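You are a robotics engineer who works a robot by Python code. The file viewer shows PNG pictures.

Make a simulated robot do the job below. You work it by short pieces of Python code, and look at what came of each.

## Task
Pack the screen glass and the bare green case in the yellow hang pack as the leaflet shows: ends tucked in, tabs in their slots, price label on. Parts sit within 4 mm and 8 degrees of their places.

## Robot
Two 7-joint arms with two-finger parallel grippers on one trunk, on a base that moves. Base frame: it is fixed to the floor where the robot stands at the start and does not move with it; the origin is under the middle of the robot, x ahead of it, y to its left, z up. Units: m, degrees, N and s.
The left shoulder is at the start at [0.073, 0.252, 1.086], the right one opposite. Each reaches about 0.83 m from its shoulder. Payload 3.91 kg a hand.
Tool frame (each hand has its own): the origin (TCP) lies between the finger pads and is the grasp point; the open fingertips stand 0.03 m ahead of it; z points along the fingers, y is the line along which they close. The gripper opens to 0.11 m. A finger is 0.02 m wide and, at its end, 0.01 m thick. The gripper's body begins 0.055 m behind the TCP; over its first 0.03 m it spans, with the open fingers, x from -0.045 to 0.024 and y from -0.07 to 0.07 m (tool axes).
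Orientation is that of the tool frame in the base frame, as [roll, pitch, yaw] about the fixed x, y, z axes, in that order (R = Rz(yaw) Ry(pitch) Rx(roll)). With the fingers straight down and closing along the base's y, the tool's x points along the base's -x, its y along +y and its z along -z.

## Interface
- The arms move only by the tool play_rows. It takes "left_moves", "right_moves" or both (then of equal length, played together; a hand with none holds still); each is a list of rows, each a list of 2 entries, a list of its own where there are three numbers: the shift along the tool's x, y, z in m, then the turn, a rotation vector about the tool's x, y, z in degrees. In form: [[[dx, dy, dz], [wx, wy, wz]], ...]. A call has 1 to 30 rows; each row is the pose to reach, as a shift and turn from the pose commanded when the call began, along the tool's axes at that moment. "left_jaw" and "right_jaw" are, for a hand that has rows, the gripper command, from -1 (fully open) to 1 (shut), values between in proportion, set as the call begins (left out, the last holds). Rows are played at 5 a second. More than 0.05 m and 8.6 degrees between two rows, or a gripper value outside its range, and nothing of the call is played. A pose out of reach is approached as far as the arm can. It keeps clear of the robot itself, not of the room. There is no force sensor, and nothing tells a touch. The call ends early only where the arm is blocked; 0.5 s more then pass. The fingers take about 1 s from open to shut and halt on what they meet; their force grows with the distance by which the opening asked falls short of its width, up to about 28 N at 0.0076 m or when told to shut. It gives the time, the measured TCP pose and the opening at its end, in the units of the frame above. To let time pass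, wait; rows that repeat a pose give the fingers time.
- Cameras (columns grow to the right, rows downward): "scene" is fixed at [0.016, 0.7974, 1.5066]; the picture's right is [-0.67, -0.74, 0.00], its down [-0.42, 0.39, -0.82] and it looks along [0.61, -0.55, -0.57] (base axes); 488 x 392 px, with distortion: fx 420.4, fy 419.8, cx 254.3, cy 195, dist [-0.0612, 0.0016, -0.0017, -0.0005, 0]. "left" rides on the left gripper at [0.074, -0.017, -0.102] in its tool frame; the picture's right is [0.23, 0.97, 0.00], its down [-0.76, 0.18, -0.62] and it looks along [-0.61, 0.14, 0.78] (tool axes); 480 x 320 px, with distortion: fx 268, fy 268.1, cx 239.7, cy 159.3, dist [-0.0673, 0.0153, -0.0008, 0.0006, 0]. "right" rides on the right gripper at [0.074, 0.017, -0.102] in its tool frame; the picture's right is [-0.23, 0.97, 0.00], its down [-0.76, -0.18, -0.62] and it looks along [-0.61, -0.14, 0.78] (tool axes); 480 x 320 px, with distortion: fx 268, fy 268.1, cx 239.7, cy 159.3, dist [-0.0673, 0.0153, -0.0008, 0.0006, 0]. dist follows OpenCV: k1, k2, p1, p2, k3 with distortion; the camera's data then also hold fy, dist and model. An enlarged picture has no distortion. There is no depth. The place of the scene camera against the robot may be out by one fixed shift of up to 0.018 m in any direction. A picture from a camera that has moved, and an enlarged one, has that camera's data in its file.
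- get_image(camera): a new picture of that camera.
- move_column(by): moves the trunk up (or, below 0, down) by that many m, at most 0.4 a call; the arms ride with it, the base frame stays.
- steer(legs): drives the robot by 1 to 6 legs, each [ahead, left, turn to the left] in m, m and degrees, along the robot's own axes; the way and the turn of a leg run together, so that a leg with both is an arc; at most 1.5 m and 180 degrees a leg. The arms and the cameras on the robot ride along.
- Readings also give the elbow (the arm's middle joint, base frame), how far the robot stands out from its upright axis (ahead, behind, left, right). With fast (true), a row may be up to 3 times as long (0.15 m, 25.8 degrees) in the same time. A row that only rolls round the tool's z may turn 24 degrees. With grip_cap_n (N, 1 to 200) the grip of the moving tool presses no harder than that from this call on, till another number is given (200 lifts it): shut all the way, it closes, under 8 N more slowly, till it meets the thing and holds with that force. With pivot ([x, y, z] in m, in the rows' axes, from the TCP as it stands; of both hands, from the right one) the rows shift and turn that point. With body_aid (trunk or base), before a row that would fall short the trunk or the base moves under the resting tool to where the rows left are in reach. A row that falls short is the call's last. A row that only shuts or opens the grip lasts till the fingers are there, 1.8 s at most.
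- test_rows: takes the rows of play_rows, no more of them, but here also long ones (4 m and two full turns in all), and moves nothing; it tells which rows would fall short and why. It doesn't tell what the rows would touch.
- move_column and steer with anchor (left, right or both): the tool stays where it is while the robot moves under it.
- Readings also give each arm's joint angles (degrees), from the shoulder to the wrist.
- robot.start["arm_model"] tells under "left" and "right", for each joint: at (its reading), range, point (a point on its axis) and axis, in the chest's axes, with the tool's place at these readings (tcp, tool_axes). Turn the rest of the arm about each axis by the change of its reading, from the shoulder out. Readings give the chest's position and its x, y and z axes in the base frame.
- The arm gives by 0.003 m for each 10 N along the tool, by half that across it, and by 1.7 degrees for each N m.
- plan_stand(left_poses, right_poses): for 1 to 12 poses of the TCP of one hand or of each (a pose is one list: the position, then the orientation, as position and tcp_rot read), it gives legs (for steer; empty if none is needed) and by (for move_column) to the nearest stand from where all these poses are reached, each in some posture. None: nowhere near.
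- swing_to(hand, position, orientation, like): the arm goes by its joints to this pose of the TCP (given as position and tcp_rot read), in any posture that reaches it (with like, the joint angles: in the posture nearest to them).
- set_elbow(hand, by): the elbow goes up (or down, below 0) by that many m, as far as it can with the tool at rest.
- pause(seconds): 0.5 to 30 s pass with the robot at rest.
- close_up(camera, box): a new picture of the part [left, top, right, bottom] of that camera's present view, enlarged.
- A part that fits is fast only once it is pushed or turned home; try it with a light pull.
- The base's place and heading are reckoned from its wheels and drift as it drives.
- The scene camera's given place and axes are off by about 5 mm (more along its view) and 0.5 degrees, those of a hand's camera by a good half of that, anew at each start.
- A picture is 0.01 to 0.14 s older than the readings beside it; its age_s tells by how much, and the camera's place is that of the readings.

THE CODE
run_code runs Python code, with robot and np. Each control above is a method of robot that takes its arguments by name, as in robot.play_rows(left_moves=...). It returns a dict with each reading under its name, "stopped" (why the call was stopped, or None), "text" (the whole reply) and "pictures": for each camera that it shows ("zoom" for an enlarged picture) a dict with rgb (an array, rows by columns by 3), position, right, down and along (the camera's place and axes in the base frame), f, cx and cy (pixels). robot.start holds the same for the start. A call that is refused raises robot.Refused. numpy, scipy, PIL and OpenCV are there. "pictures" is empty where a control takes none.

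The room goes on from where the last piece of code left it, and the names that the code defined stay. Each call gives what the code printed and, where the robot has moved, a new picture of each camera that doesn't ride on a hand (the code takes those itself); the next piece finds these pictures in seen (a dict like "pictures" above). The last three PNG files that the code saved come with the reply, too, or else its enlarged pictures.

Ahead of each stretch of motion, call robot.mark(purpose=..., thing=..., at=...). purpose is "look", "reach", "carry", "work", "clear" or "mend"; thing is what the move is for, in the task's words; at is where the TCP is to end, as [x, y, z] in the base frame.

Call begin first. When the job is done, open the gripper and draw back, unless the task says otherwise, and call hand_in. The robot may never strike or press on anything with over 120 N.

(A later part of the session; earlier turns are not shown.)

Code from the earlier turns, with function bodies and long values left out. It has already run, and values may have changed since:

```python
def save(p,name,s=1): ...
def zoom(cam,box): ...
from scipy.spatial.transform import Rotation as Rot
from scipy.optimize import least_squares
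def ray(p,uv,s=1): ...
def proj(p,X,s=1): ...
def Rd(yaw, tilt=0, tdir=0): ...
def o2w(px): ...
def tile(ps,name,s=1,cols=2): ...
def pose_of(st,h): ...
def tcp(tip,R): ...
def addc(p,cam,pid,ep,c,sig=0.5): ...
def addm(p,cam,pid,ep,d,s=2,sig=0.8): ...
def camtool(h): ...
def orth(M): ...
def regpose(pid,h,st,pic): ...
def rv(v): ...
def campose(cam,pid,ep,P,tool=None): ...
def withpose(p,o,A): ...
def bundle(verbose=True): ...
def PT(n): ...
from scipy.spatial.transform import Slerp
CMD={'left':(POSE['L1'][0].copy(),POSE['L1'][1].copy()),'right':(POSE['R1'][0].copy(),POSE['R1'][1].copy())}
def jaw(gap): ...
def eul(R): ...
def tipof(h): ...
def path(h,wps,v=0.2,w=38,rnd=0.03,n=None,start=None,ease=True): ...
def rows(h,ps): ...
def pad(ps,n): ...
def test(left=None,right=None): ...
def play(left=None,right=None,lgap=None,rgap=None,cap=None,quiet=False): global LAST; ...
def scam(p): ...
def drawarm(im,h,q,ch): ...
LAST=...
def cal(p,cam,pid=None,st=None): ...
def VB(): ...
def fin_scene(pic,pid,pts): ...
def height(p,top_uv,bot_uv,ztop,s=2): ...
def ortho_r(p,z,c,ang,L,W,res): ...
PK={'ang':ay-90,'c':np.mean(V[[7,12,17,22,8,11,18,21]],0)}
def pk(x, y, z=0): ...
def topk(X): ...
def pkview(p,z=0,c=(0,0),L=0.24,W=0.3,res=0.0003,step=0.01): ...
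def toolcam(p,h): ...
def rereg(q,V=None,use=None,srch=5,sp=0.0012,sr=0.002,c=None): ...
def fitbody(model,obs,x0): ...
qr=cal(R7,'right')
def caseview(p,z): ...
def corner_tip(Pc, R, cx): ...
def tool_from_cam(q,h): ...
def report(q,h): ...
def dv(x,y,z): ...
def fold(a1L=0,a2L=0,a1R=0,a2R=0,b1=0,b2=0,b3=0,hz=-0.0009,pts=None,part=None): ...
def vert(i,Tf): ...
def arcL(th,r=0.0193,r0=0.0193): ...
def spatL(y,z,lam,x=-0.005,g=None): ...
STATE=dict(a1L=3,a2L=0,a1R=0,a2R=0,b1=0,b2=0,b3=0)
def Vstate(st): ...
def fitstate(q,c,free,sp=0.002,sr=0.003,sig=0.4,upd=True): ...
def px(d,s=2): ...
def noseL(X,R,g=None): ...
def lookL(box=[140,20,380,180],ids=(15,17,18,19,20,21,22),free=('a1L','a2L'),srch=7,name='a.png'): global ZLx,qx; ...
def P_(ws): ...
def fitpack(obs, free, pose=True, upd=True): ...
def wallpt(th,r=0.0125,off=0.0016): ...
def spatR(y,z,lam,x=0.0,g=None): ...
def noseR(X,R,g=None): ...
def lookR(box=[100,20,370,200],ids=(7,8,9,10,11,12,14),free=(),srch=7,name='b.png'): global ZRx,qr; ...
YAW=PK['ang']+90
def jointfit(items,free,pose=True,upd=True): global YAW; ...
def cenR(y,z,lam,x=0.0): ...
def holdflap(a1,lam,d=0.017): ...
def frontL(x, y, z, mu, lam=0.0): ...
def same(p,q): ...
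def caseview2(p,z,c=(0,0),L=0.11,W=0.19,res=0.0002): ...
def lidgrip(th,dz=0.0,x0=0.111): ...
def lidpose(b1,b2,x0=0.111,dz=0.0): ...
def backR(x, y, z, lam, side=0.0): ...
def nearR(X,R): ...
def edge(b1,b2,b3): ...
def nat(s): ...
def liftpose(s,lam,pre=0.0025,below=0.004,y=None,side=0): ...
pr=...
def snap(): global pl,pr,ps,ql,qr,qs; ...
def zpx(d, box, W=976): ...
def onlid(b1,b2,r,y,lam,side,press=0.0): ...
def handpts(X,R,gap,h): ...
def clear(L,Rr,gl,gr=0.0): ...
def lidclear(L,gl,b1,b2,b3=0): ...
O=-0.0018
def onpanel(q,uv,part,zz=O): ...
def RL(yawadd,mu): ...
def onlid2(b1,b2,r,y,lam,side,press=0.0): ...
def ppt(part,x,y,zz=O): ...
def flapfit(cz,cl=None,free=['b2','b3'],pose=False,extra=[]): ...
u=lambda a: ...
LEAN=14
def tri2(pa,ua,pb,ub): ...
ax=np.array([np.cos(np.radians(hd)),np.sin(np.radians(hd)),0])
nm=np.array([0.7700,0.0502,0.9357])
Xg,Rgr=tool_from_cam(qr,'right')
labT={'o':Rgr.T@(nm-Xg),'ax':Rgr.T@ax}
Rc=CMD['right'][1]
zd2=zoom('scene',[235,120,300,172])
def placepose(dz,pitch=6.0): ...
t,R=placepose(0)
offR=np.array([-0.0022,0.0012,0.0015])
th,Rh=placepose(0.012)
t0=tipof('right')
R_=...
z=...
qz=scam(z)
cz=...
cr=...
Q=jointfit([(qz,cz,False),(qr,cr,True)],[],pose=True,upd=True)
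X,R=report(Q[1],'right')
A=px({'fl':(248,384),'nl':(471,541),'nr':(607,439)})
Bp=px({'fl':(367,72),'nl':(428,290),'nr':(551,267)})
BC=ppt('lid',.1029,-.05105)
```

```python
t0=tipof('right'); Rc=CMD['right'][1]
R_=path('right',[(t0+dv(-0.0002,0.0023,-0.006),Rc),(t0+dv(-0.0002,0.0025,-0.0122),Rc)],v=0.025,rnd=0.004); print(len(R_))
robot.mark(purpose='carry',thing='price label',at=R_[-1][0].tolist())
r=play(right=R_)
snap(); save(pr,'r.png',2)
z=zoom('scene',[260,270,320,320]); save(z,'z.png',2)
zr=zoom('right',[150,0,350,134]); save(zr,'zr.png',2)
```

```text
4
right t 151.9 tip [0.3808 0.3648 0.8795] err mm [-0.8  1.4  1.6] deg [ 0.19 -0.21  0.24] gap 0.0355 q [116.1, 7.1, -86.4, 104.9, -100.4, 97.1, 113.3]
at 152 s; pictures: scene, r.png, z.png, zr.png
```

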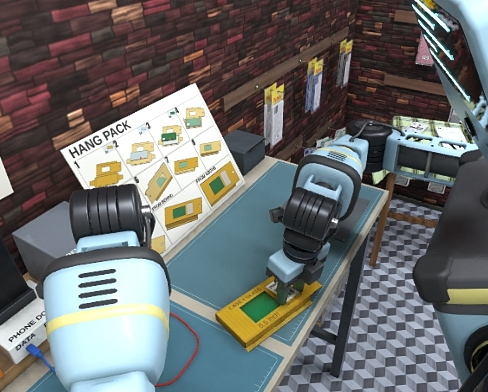

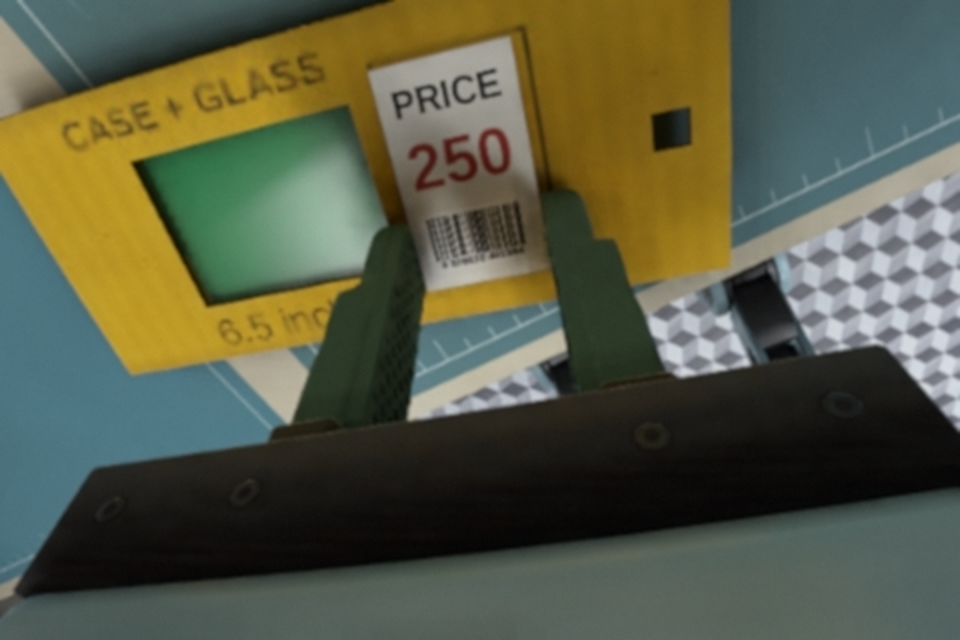

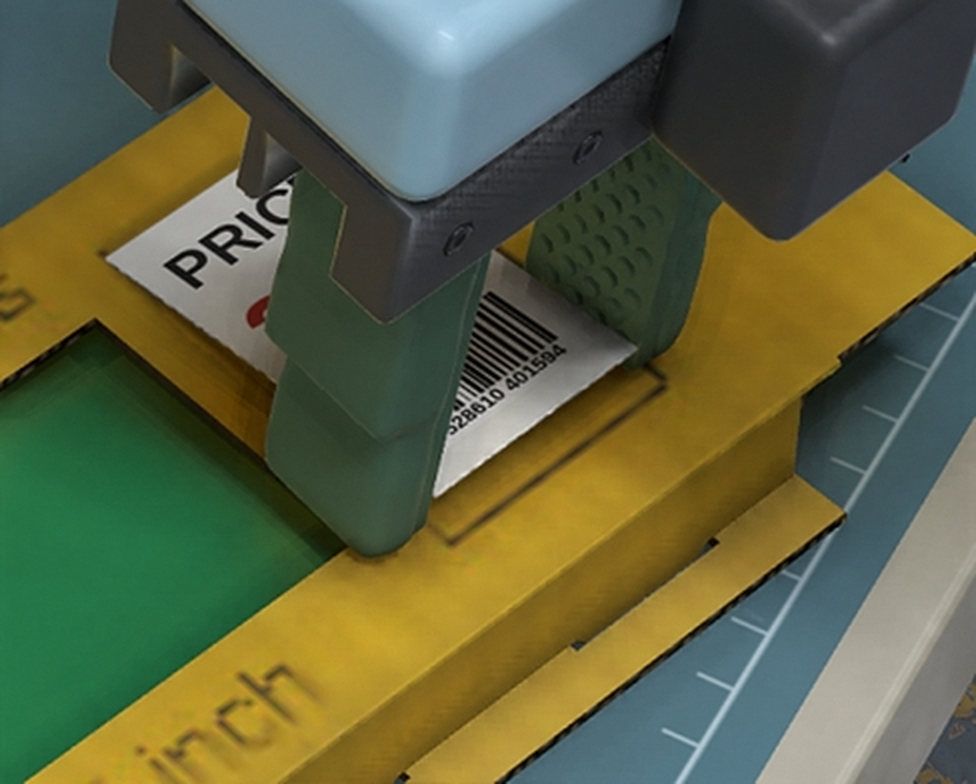

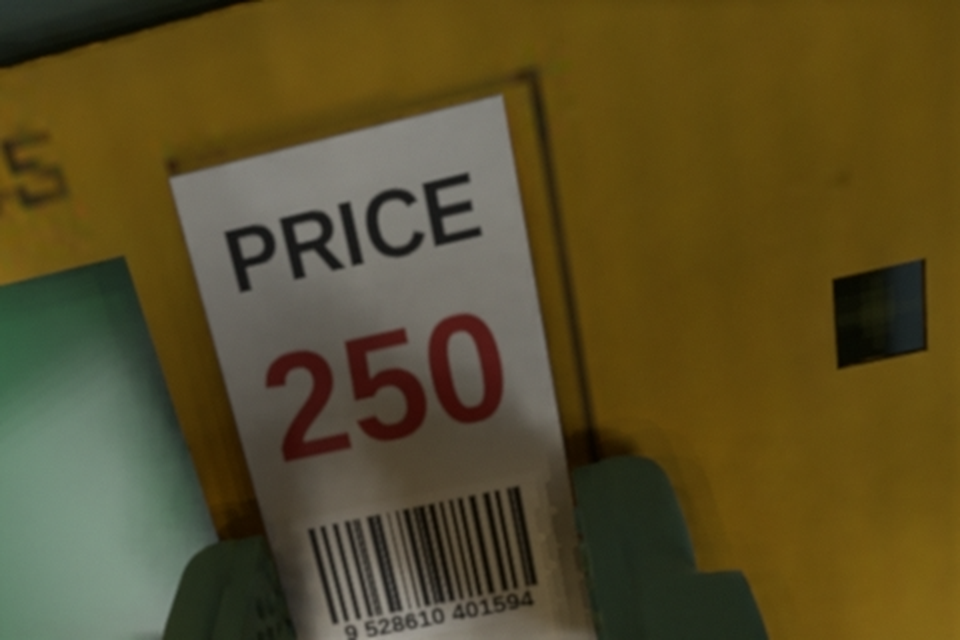

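```python
Xc,Rc=CMD['right']
R_=[(Xc+dv(-0.0003,-0.0014,-0.0003),Rc)]
robot.mark(purpose='carry',thing='price label',at=R_[-1][0].tolist())
r=play(right=R_)
t0=tipof('right'); Rv=Rd(YAW-90); Rs=Slerp([0,1],Rot.from_matrix([Rc,Rv]))
R_=P_([(t0,Rc),(t0+dv(0,0,0.0015),Rc),(t0+dv(0.002,0,0.006),Rs(0.15).as_matrix()),(t0+dv(0.006,0,0.012),Rs(0.45).as_matrix()),(t0+dv(0.009,0,0.015),Rs(0.65).as_matrix())])
robot.mark(purpose='clear',thing='price label',at=R_[-1][0].tolist())
r=play(right=R_,rgap=0.044)
snap(); save(pr,'r.png',2)
z=zoom('scene',[260,270,320,320]); save(z,'z.png',2)
zr=zoom('right',[150,0,350,134]); save(zr,'zr.png',2)
```

```text
right t 152.5 tip [0.3791 0.3631 0.879 ] err mm [-2.   1.   1.4] deg [ 0.29 -0.11  0.26] gap 0.0355 q [116.1, 7.4, -86.4, 105.3, -100.4, 97.1, 113.3]
right t 154.2 tip [0.3873 0.363  0.8954] err mm [-2.8  1.4  2.9] deg [-0.2  -0.09  0.  ] gap 0.0438 q [116.1, 8.4, -83.4, 101.3, -95.2, 97.7, 109.0]
at 154 s; pictures: scene, r.png, z.png, zr.png
```

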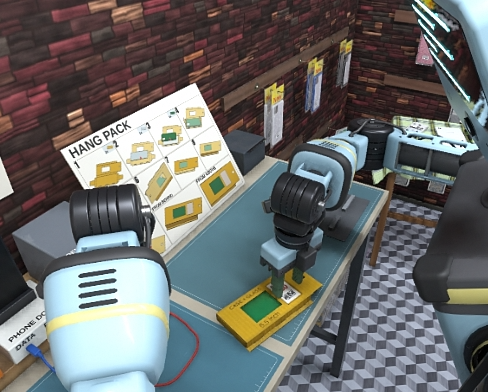

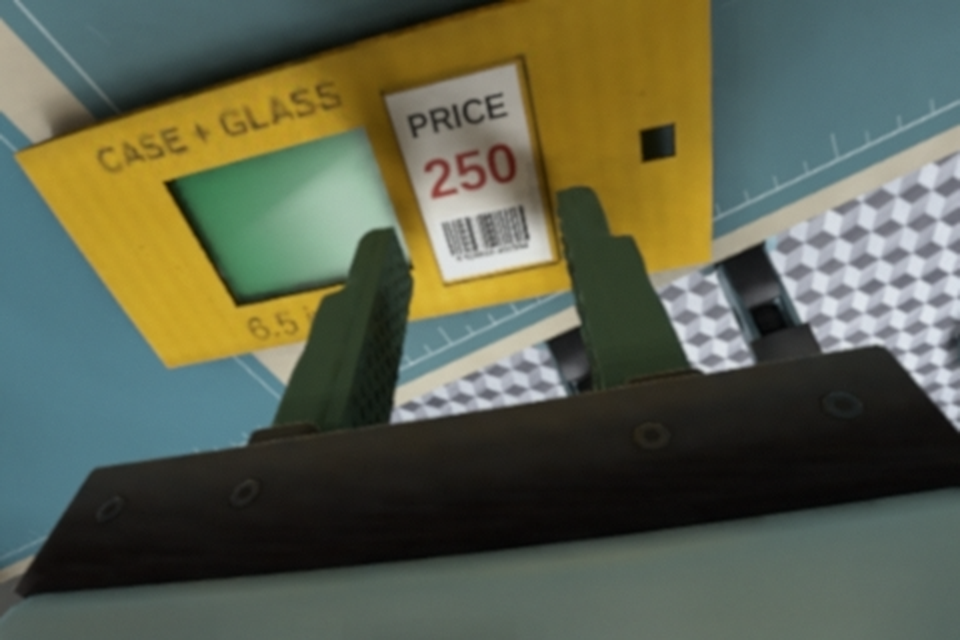

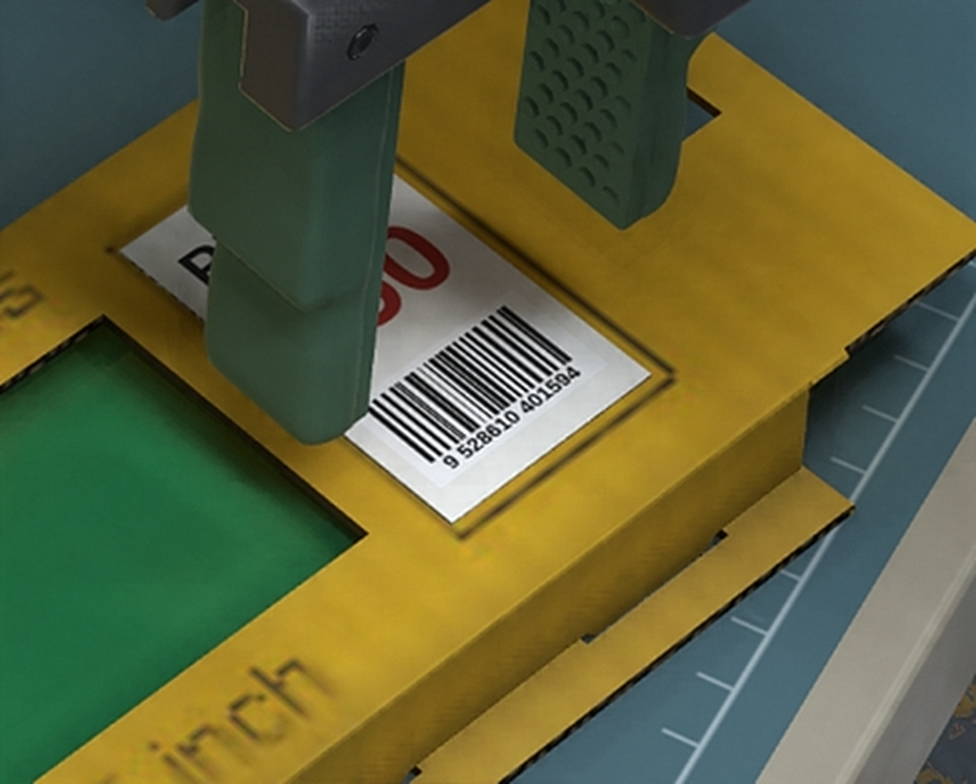

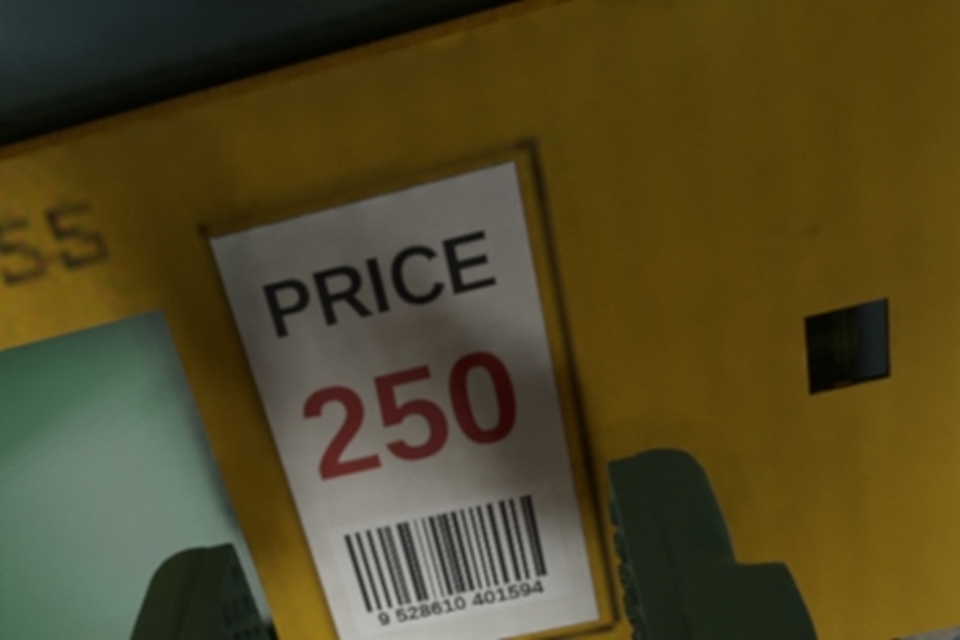

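```python
Rv=Rd(YAW-90); yb=-0.0532
seq=[(-0.011,0.029),(-0.0145,0.023),(-0.0150,0.016),(-0.0150,0.0115),(-0.0150,0.0112),(-0.0150,0.019),(-0.007,0.0245),(0.0022,0.020),(0.0024,0.0115),(0.0024,0.0108),(0.0024,0.0108),(0.0026,0.019),(0.011,0.0245),(0.0196,0.020),(0.0198,0.0115),(0.0198,0.0112),(0.0198,0.020),(0.0198,0.034)]
R_=P_([(pk(x,yb,zz),Rv) for x,zz in seq])
if test(right=R_):
    robot.mark(purpose='work',thing='price label',at=R_[-3][0].tolist())
    r=play(right=R_[:11],rgap=0.008,cap=200)
    zp=zoom('scene',[260,270,320,320]); save(zp,'zp.png',2)
    r=play(right=R_[11:])
    snap(); save(pr,'r.png',2)
    z=zoom('scene',[260,270,320,320]); save(z,'z.png',2)
```

```text
test: every row is in reach
right t 156.5 tip [0.3993 0.3594 0.8785] err mm [-0.9 -0.4  6.8] deg [-0.01 -0.3   0.06] gap 0.0071 q [114.1, 9.5, -83.6, 98.8, -95.2, 96.4, 105.4]
right t 158.4 tip [0.4147 0.3607 0.8957] err mm [-2.8  1.6  0.8] deg [-0.31 -0.19 -0.04] gap 0.0071 q [115.8, 9.6, -82.1, 96.0, -93.6, 97.8, 102.6]
at 158 s; pictures: scene, zp.png, r.png, z.png
```

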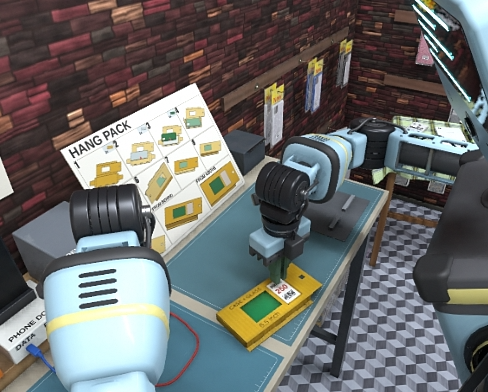

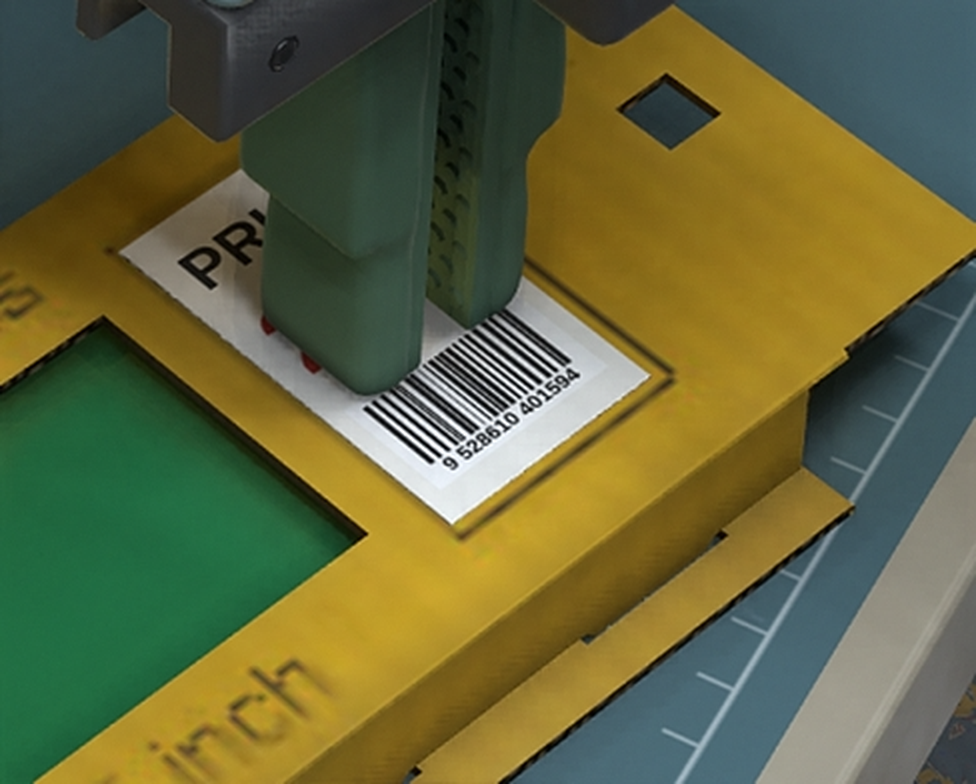

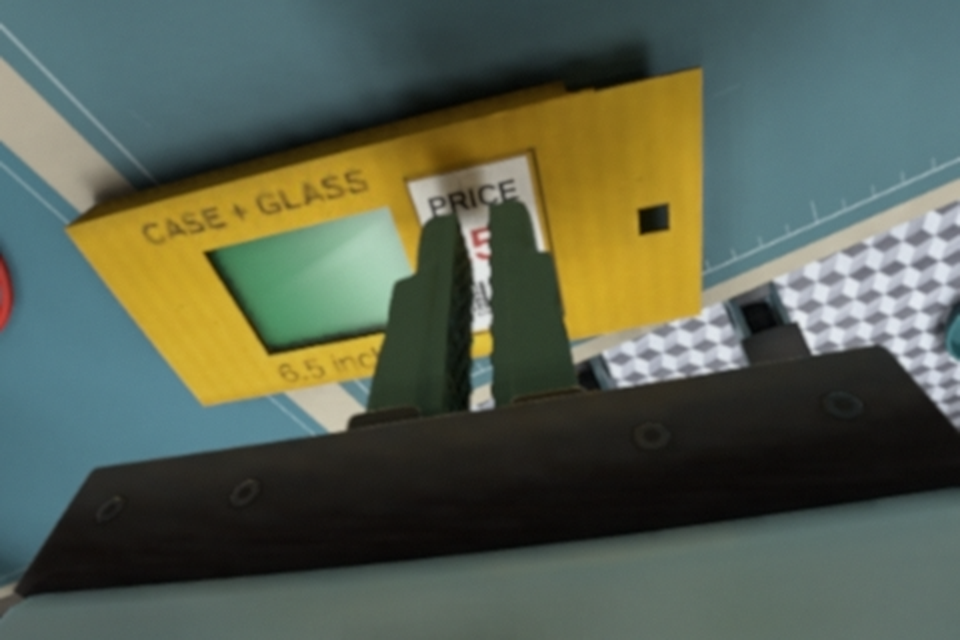

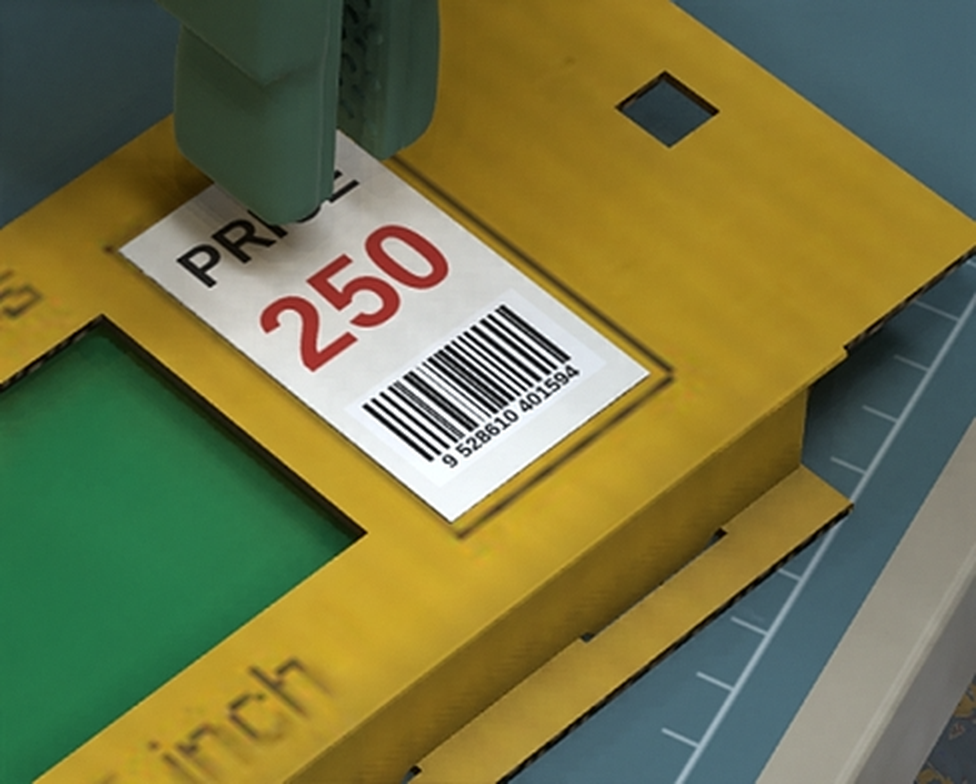

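```python
R_=path('right',[(pk(0.05,-0.08,0.085),Rv),(pk(0.13,-0.15,0.12),Rv)],v=0.16,rnd=0.04)
if test(right=R_):
    robot.mark(purpose='clear',thing='hang pack',at=R_[-1][0].tolist())
    r=play(right=R_,rgap=0.105)
    snap(); save(pr,'r.png',2)
    c=proj(qr,pk(0.042,-0.086,0.007))[0]; print(c)
    zr=zoom('right',[int(c[0]-36),int(c[1]-24),int(c[0]+36),int(c[1]+24)]); save(zr,'zr.png',2)
    z=zoom('scene',[205,255,330,360]); save(z,'z.png',2)
```

```text
test: every row is in reach
right t 160.4 tip [0.522  0.2603 0.9818] err mm [-2.8  1.3  0.9] deg [-0.11 -0.3   0.06] gap 0.1055 q [125.6, 24.3, -79.7, 89.4, -85.3, 102.7, 82.8]
[202.9371 145.5143]
at 160 s; pictures: scene, r.png, zr.png, z.png
```

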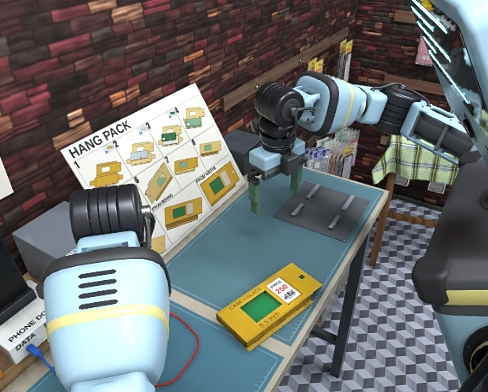

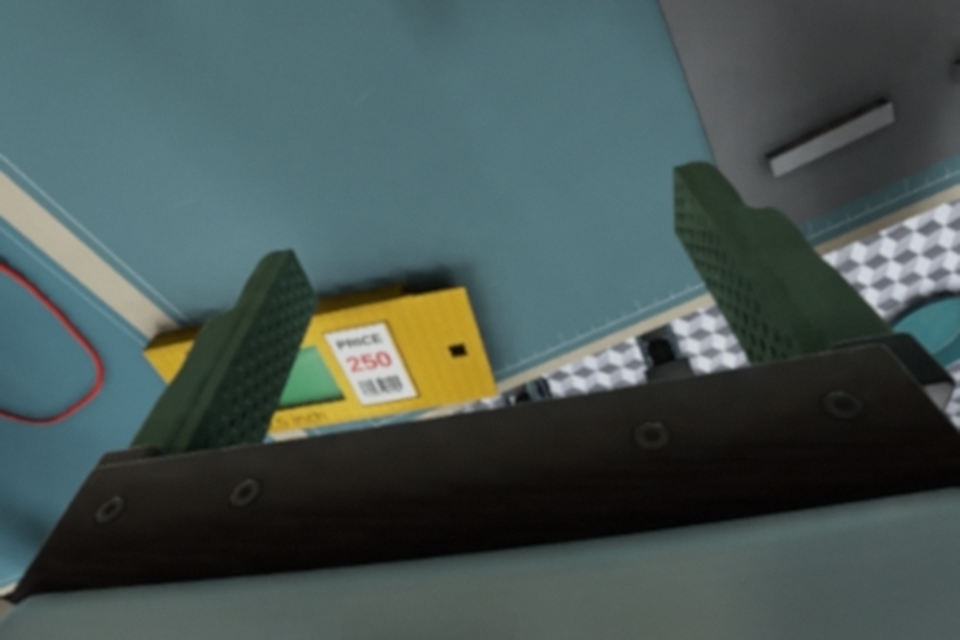

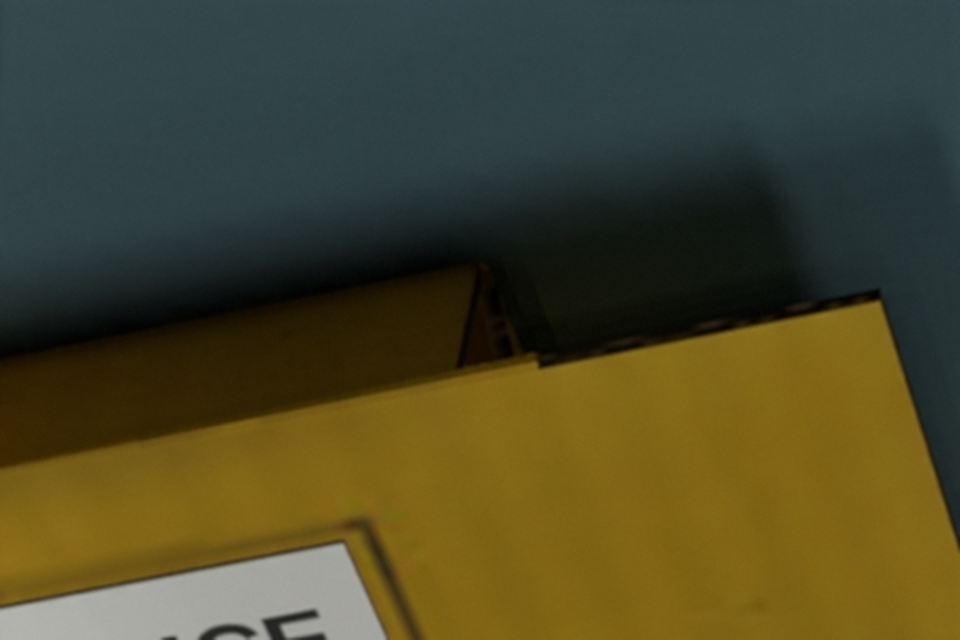

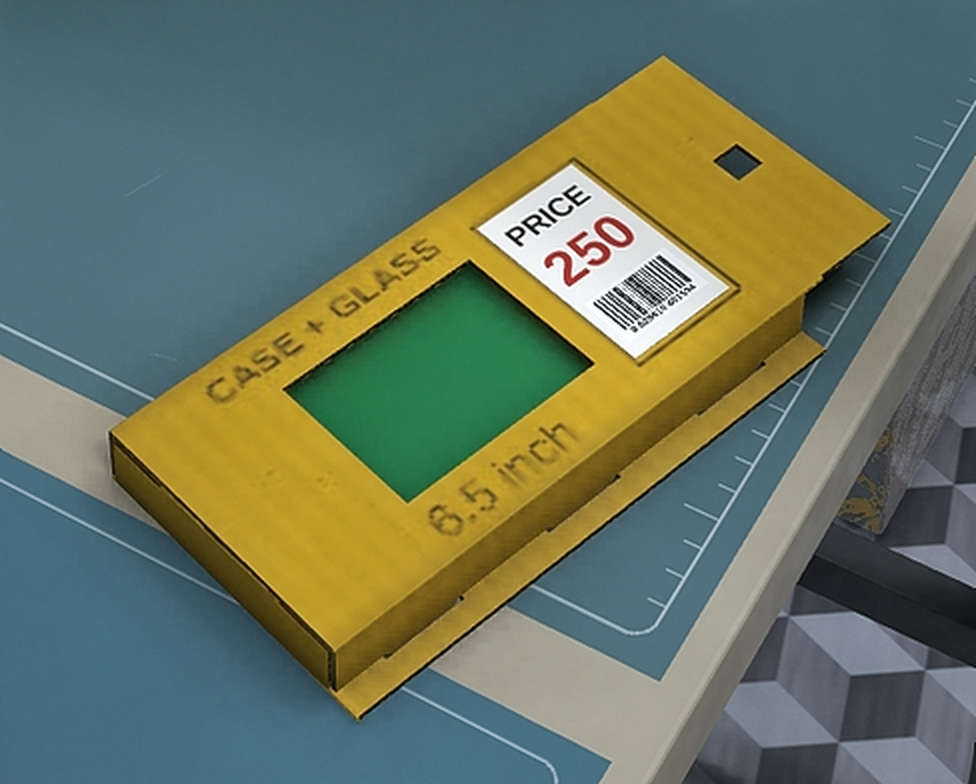

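```python
qzr=cal(zr,'right')
def onx(q,uv,x):
    d=ray(q,(np.array(uv)+.5)/2-.5); d=np.ravel(d[-1] if isinstance(d,tuple) else d); o=topk(q['position']); dd=topk(q['position']+d)-o; return o+dd*(x-o[0])/dd[0]
for nme,a,b,x in (('back wall end',(478,266),(457,367),.0436),('wall inner',(487,290),(496,356),.0416),('wall outer',(492,266),(525,353),.0416)):
    A_,B_=onx(qzr,a,x),onx(qzr,b,x); d=B_-A_; print(nme,(A_*1000).round(1),(B_*1000).round(1),'lean out',np.degrees(np.arctan2(-d[1],d[2])).round(1))
c=proj(qr,pk(0.042,-0.086,0.007))[0]
z6=zoom('right',[int(c[0]-18),int(c[1]-12),int(c[0]+18),int(c[1]+12)])
im=np.clip((z6['rgb']/255.)**0.5*255*1.3,0,255).astype(np.uint8); save(im,'z6.png',2)
z7=zoom('scene',[298,286,320,304]); im=np.clip((z7['rgb']/255.)**0.6*255*1.1,0,255).astype(np.uint8); save(im,'z7.png',2)
z8=zoom('scene',[214,308,256,350]); save(z8,'z8.png',2)
```

```text
back wall end [ 43.6 -84.   -0.7] [ 43.6 -84.   14.3] lean out -0.0
wall inner [ 41.6 -84.3   0.2] [ 41.6 -86.4  10.7] lean out 11.0
wall outer [ 41.6 -84.3  -3.5] [ 41.6 -88.9  11.1] lean out 17.6
at 160 s; pictures: z6.png, z7.png, z8.png
```

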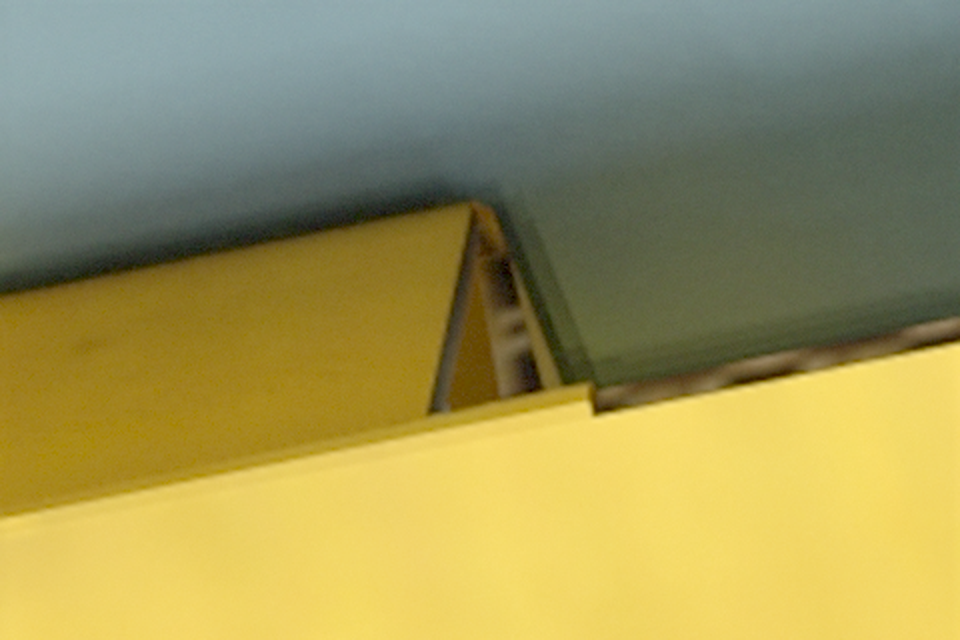

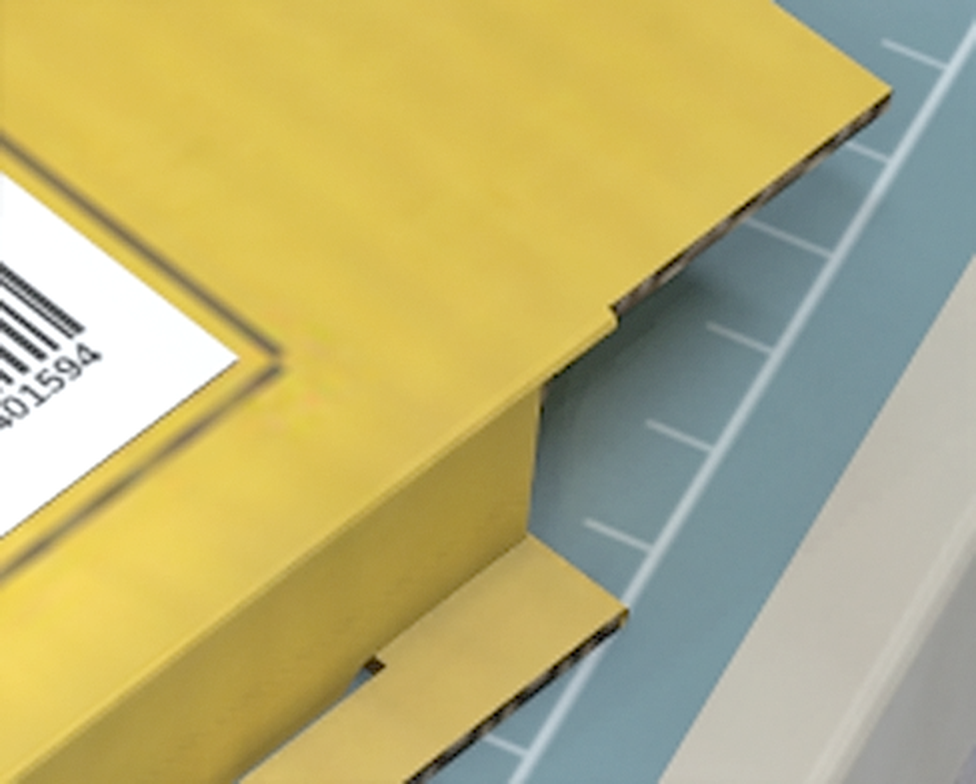

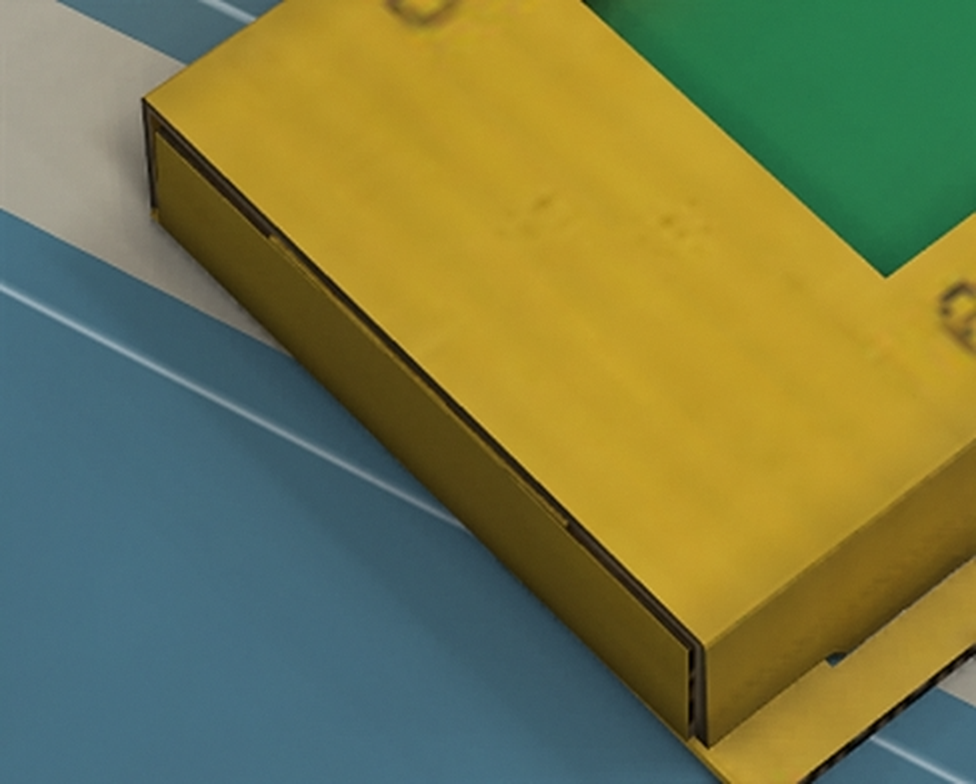

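```python
q6=cal(z6,'right')
for nme,a,b,x in (('back wall end',(472,205),(428,415),.0436),('wall inner',(481,262),(499,398),.0416),('wall outer',(510,256),(543,390),.0416),('outer face edge',(497,215),(562,385),.03)):
    A_,B_=onx(q6,a,x),onx(q6,b,x); d=B_-A_; print(nme,(A_*1000).round(1),(B_*1000).round(1),'lean out',np.degrees(np.arctan2(-d[1],d[2])).round(1))
qz=scam(z)
cz=px({('lid',.1458,-.119,O):(891,223),('lid',.06,-.119,O):(663,55),('lid',.1268,.0422,O):(408,502),('lid',.1268,-.024,O):(594,362),('lid',.0788,-.024,O):(470,260),('lid',.0788,.0422,O):(283,390),
   ('lid',.1347,-.0317,O):(639,365),('lid',.1347,-.0704,O):(740,290),('lid',.0711,-.0704,O):(573,158),('lid',.0711,-.0317,O):(472,228),('base',-.0519,.0838,0):(358,716),('base',-.0519,-.0837,0):(825,350),('flap',.1612,.0832,O):(335,688),('flap',.1612,-.0832,O):(803,331)})
jointfit([(qz,cz,False)],['b1','b2','b3'],pose=True,upd=True); print(PK)
LC=np.array([onpanel(qz,(np.array(u)+.5)/2-.5,'lid',O-0.0005) for u in [(477,228),(569,163),(729,288),(636,359)]]); print(LC*1000,LC.mean(0)*1000)
d=LC[3]+LC[2]-LC[0]-LC[1]; print('label turn',np.degrees(np.arctan2(d[1],d[0])))
```

```text
back wall end [ 43.6 -84.   -1.1] [ 43.6 -84.   14.4] lean out -0.1
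wall inner [ 41.6 -84.    0.4] [ 41.6 -86.1  11.1] lean out 11.0
wall outer [ 41.6 -85.3   0.4] [ 41.6 -88.   11.2] lean out 14.1
outer face edge [ 30.  -78.3 -22. ] [ 30.  -83.1  -6.7] lean out 17.7
pack shift mm [-0.1 -1.9] deg 0.57 {'b1': 87.1, 'b2': 93.1, 'b3': 91.0} maxres px 1.4
{'ang': np.float64(-1.1977901577625936), 'c': array([0.3991, 0.4112, 0.8609])}
[[ 72.4243 -32.5716  -2.3   ]
 [ 71.922  -68.1917  -2.3   ]
 [132.7514 -68.0048  -2.3   ]
 [133.1035 -32.2861  -2.3   ]] [102.5503 -50.2635  -2.3   ]
label turn 0.2227757173692523
at 160 s; pictures: none, as the robot has not moved
```

```python
MU=40; GP=0.046
Rp=Rd(YAW,MU,YAW+90)
def poke(x,y,zz,back=0.0): return (pk(x,y,zz)+GP/2*Rp[:,1]-back*Rp[:,2],Rp)
Rhold=Rd(YAW,10,YAW)
def hold(zz): return (pk(0,0.063,zz),Rhold)
Rm=Slerp([0,1],Rot.from_matrix([CMD['right'][1],Rp]))(0.6).as_matrix()
R_=path('right',[(pk(0.02,-0.14,0.105),Rm),poke(-0.038,-0.103,0.006,0.028)],v=0.16,w=40,rnd=0.04)
L_=path('left',[(pk(0,0.10,0.07),Rhold),hold(0.024)],v=0.13,rnd=0.04,n=len(R_))
print(len(R_),[clear(a,b,0.05,GP)[0] for a,b in zip(L_,R_)])
fin=P_([poke(-0.038,-0.103,0.006),poke(-0.038,-0.092,0.006)]); hl=P_([hold(0.013)])
print([clear(hl[0],b,0.05,GP) for b in fin])
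test(left=L_+hl+hl,right=R_+fin)
```

```text
16 [253, 245, 234, 214, 187, 169, 161, 146, 128, 108, 85, 64, 50, 42, 37, 37]
[(30, array([-66.,  -1., 136.])), (19, array([-66.,  10., 136.]))]
test: every row is in reach
at 160 s; pictures: scene
```

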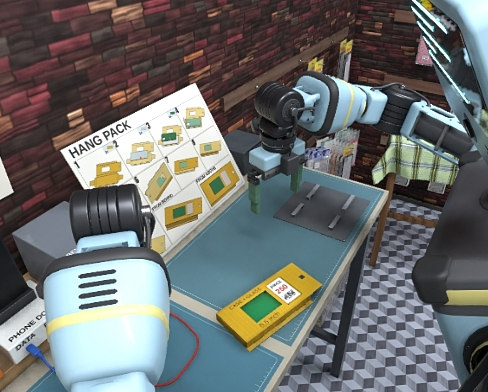

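```python
L_=path('left',[(pk(0,0.085,0.06),Rhold),(pk(0,0.064,0.030),Rhold),hold(0.0135)],v=0.12,rnd=0.02,n=19)
R_=path('right',[(pk(0.02,-0.14,0.105),Rm),poke(-0.038,-0.104,0.006,0.028)],v=0.16,w=40,rnd=0.04,n=19)
print([(topk(a[0]+.03*a[1][:,2])*1000).round().tolist() for a in L_[-5:]], min(topk(p)[2] for p in handpts(*R_[-1],GP,'right')))
if test(left=L_,right=R_):
    robot.mark(purpose='mend',thing='right end wall of the hang pack',at=R_[-1][0].tolist())
    r=play(left=L_,right=R_,lgap=0.05,rgap=GP)
    snap(); save(pr,'r.png',2)
    z=zoom('scene',[225,255,335,350]); save(z,'z.png',2)
```

```text
[[0.0, 72.0, 41.0], [-0.0, 66.0, 30.0], [0.0, 63.0, 21.0], [0.0, 63.0, 15.0], [0.0, 63.0, 13.0]] 0.020255323867347075
test: every row is in reach
left t 164.6 tip [0.3992 0.4747 0.8801] err mm [-1.2  0.4  5.7] deg [ 0.3  -0.01 -0.5 ] gap 0.0495 q [115.9, 41.0, -85.1, 109.6, -86.1, 85.6, 141.8]
right t 164.6 tip [0.3567 0.308  0.9027] err mm [-2.  -0.1 -0.6] deg [ 0.09 -0.4   0.2 ] gap 0.0456 q [138.8, -0.6, -106.6, 128.6, -109.0, 98.1, 55.1]
at 165 s; pictures: scene, r.png, z.png
```

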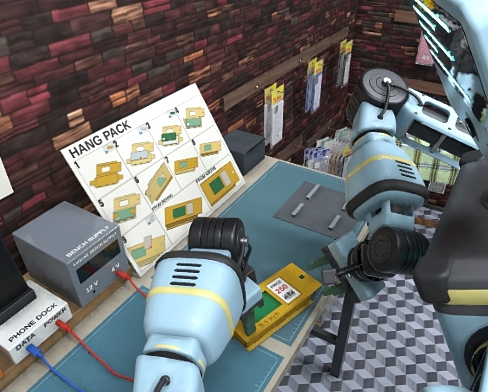

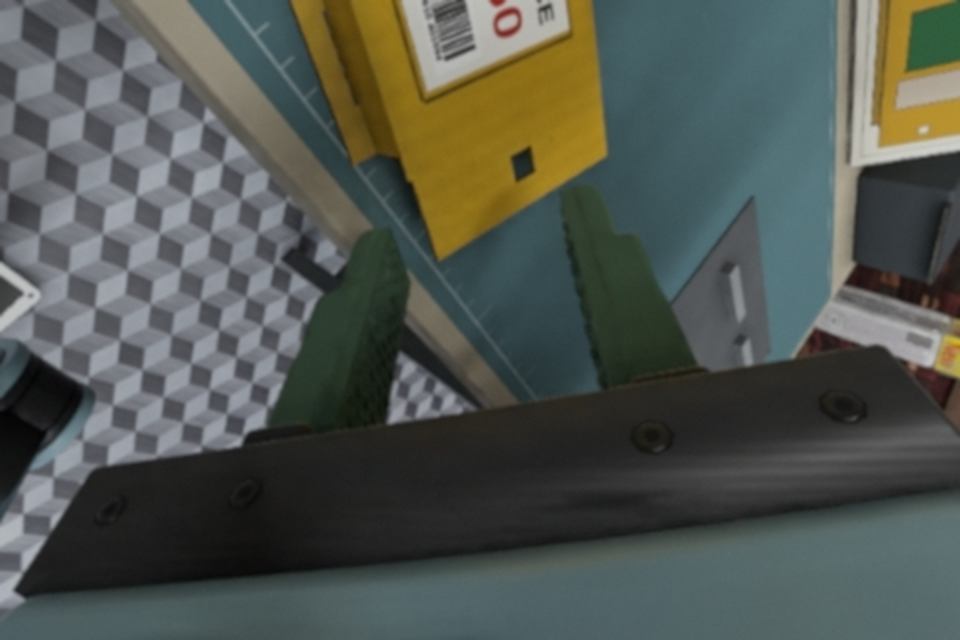

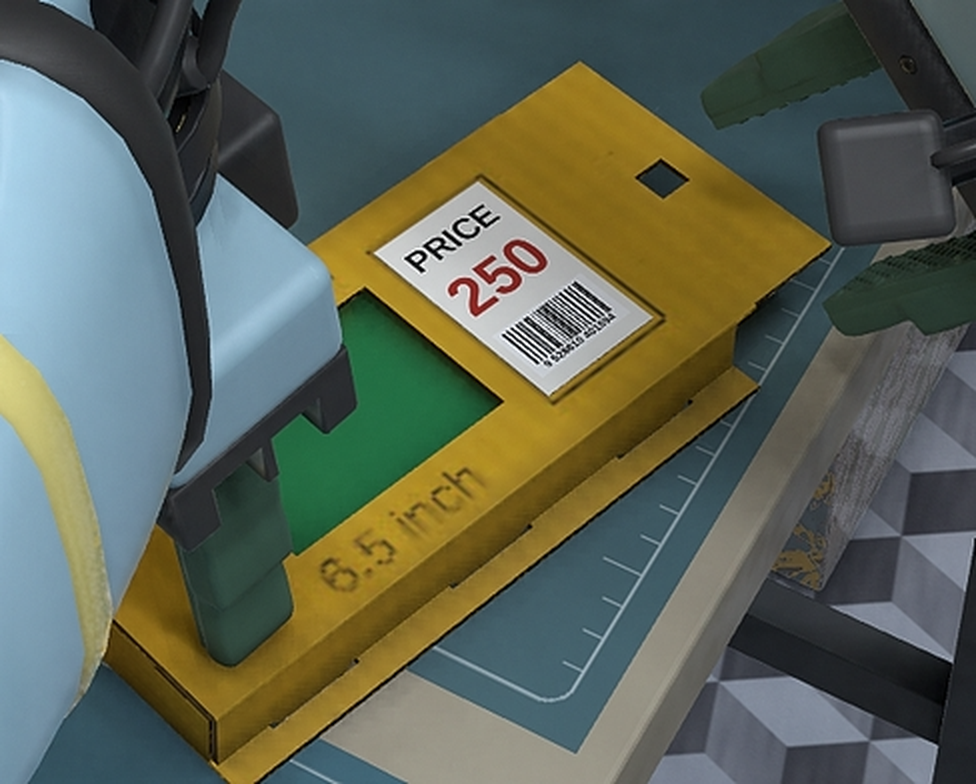

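```python
qz=scam(z)
cz=px({('lid',.1458,-.119,O):(831,245),('lid',.06,-.119,O):(580,61),('lid',.1268,-.024,O):(503,402),('lid',.0788,-.024,O):(364,289),('lid',.1347,-.0317,O):(554,403),('lid',.1347,-.0704,O):(665,319),('lid',.0711,-.0704,O):(480,176),('lid',.0711,-.0317,O):(367,253),('base',-.0519,-.0837,0):(759,387),('flap',.1612,.0832,O):(218,764)})
cr=px({('lid',.1458,-.119,O):(440,261),('lid',.06,-.119,O):(608,156),('lid',.1347,-.0704,O):(426,100),('lid',.0711,-.0704,O):(573,34),('base',-.0519,-.0837,0):(356,165),('lid',.0979,-.099,O):(530,146),('lid',.1079,-.1089,O):(515,182)})
Q=jointfit([(qz,cz,False),(qr,cr,True)],[],pose=True,upd=True)
X,R=report(Q[1],'right'); cc=topk(X+0.03*R[:,2]-0.0228*R[:,1]); print('corner',cc*1000)
Xr,Rr=pose_of(LAST,'right'); calo=cc-topk(Xr+0.03*Rr[:,2]-0.0228*Rr[:,1]); print('cam minus reading',calo*1000)
zb=zoom('right',[165,60,225,100]); im=np.clip((zb['rgb']/255.)**0.6*255*1.2,0,255).astype(np.uint8); save(im,'zb.png',2)
def corner_now():
    Xr,Rr=pose_of(LAST,'right'); return topk(Xr+0.03*Rr[:,2]-0.0228*Rr[:,1])+calo
goal=np.array([-0.0385,-0.1005,0.0062]); d=goal-cc; t0=tipof('right'); Rc=CMD['right'][1]
R_=path('right',[(t0+dv(*d)+[0,0,-0.0010],Rc)],v=0.035); print(len(R_))
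robot.mark(purpose='mend',thing='right end wall of the hang pack',at=R_[-1][0].tolist())
r=play(right=R_); print(corner_now()*1000)
snap(); zr=zoom('right',[150,70,240,130]); im=np.clip((zr['rgb']/255.)**0.6*255*1.2,0,255).astype(np.uint8); save(im,'zr.png',2)
z7=zoom('scene',[292,278,332,310]); save(z7,'z7.png',2)
```

```text
pack shift mm [-0.   0.2] deg 0.08 {} maxres px 1.4
right tip in pack mm [ -41.5 -103.7   42.3] minus cmd [-3.   0.6  0.1] rot [ 0.18 -0.3   0.22]
corner [ -58.8647 -103.6707   27.5613]
cam minus reading [-1.1819  0.55    0.6052]
6
right t 166.2 tip [0.3771 0.3113 0.882 ] err mm [-2.   0.4  1.1] deg [ 0.19 -0.3   0.1 ] gap 0.0456 q [136.7, 0.3, -110.3, 126.1, -113.2, 95.7, 53.2]
[-38.5985 -99.9118   6.9579]
at 166 s; pictures: scene, zb.png, zr.png, z7.png
```

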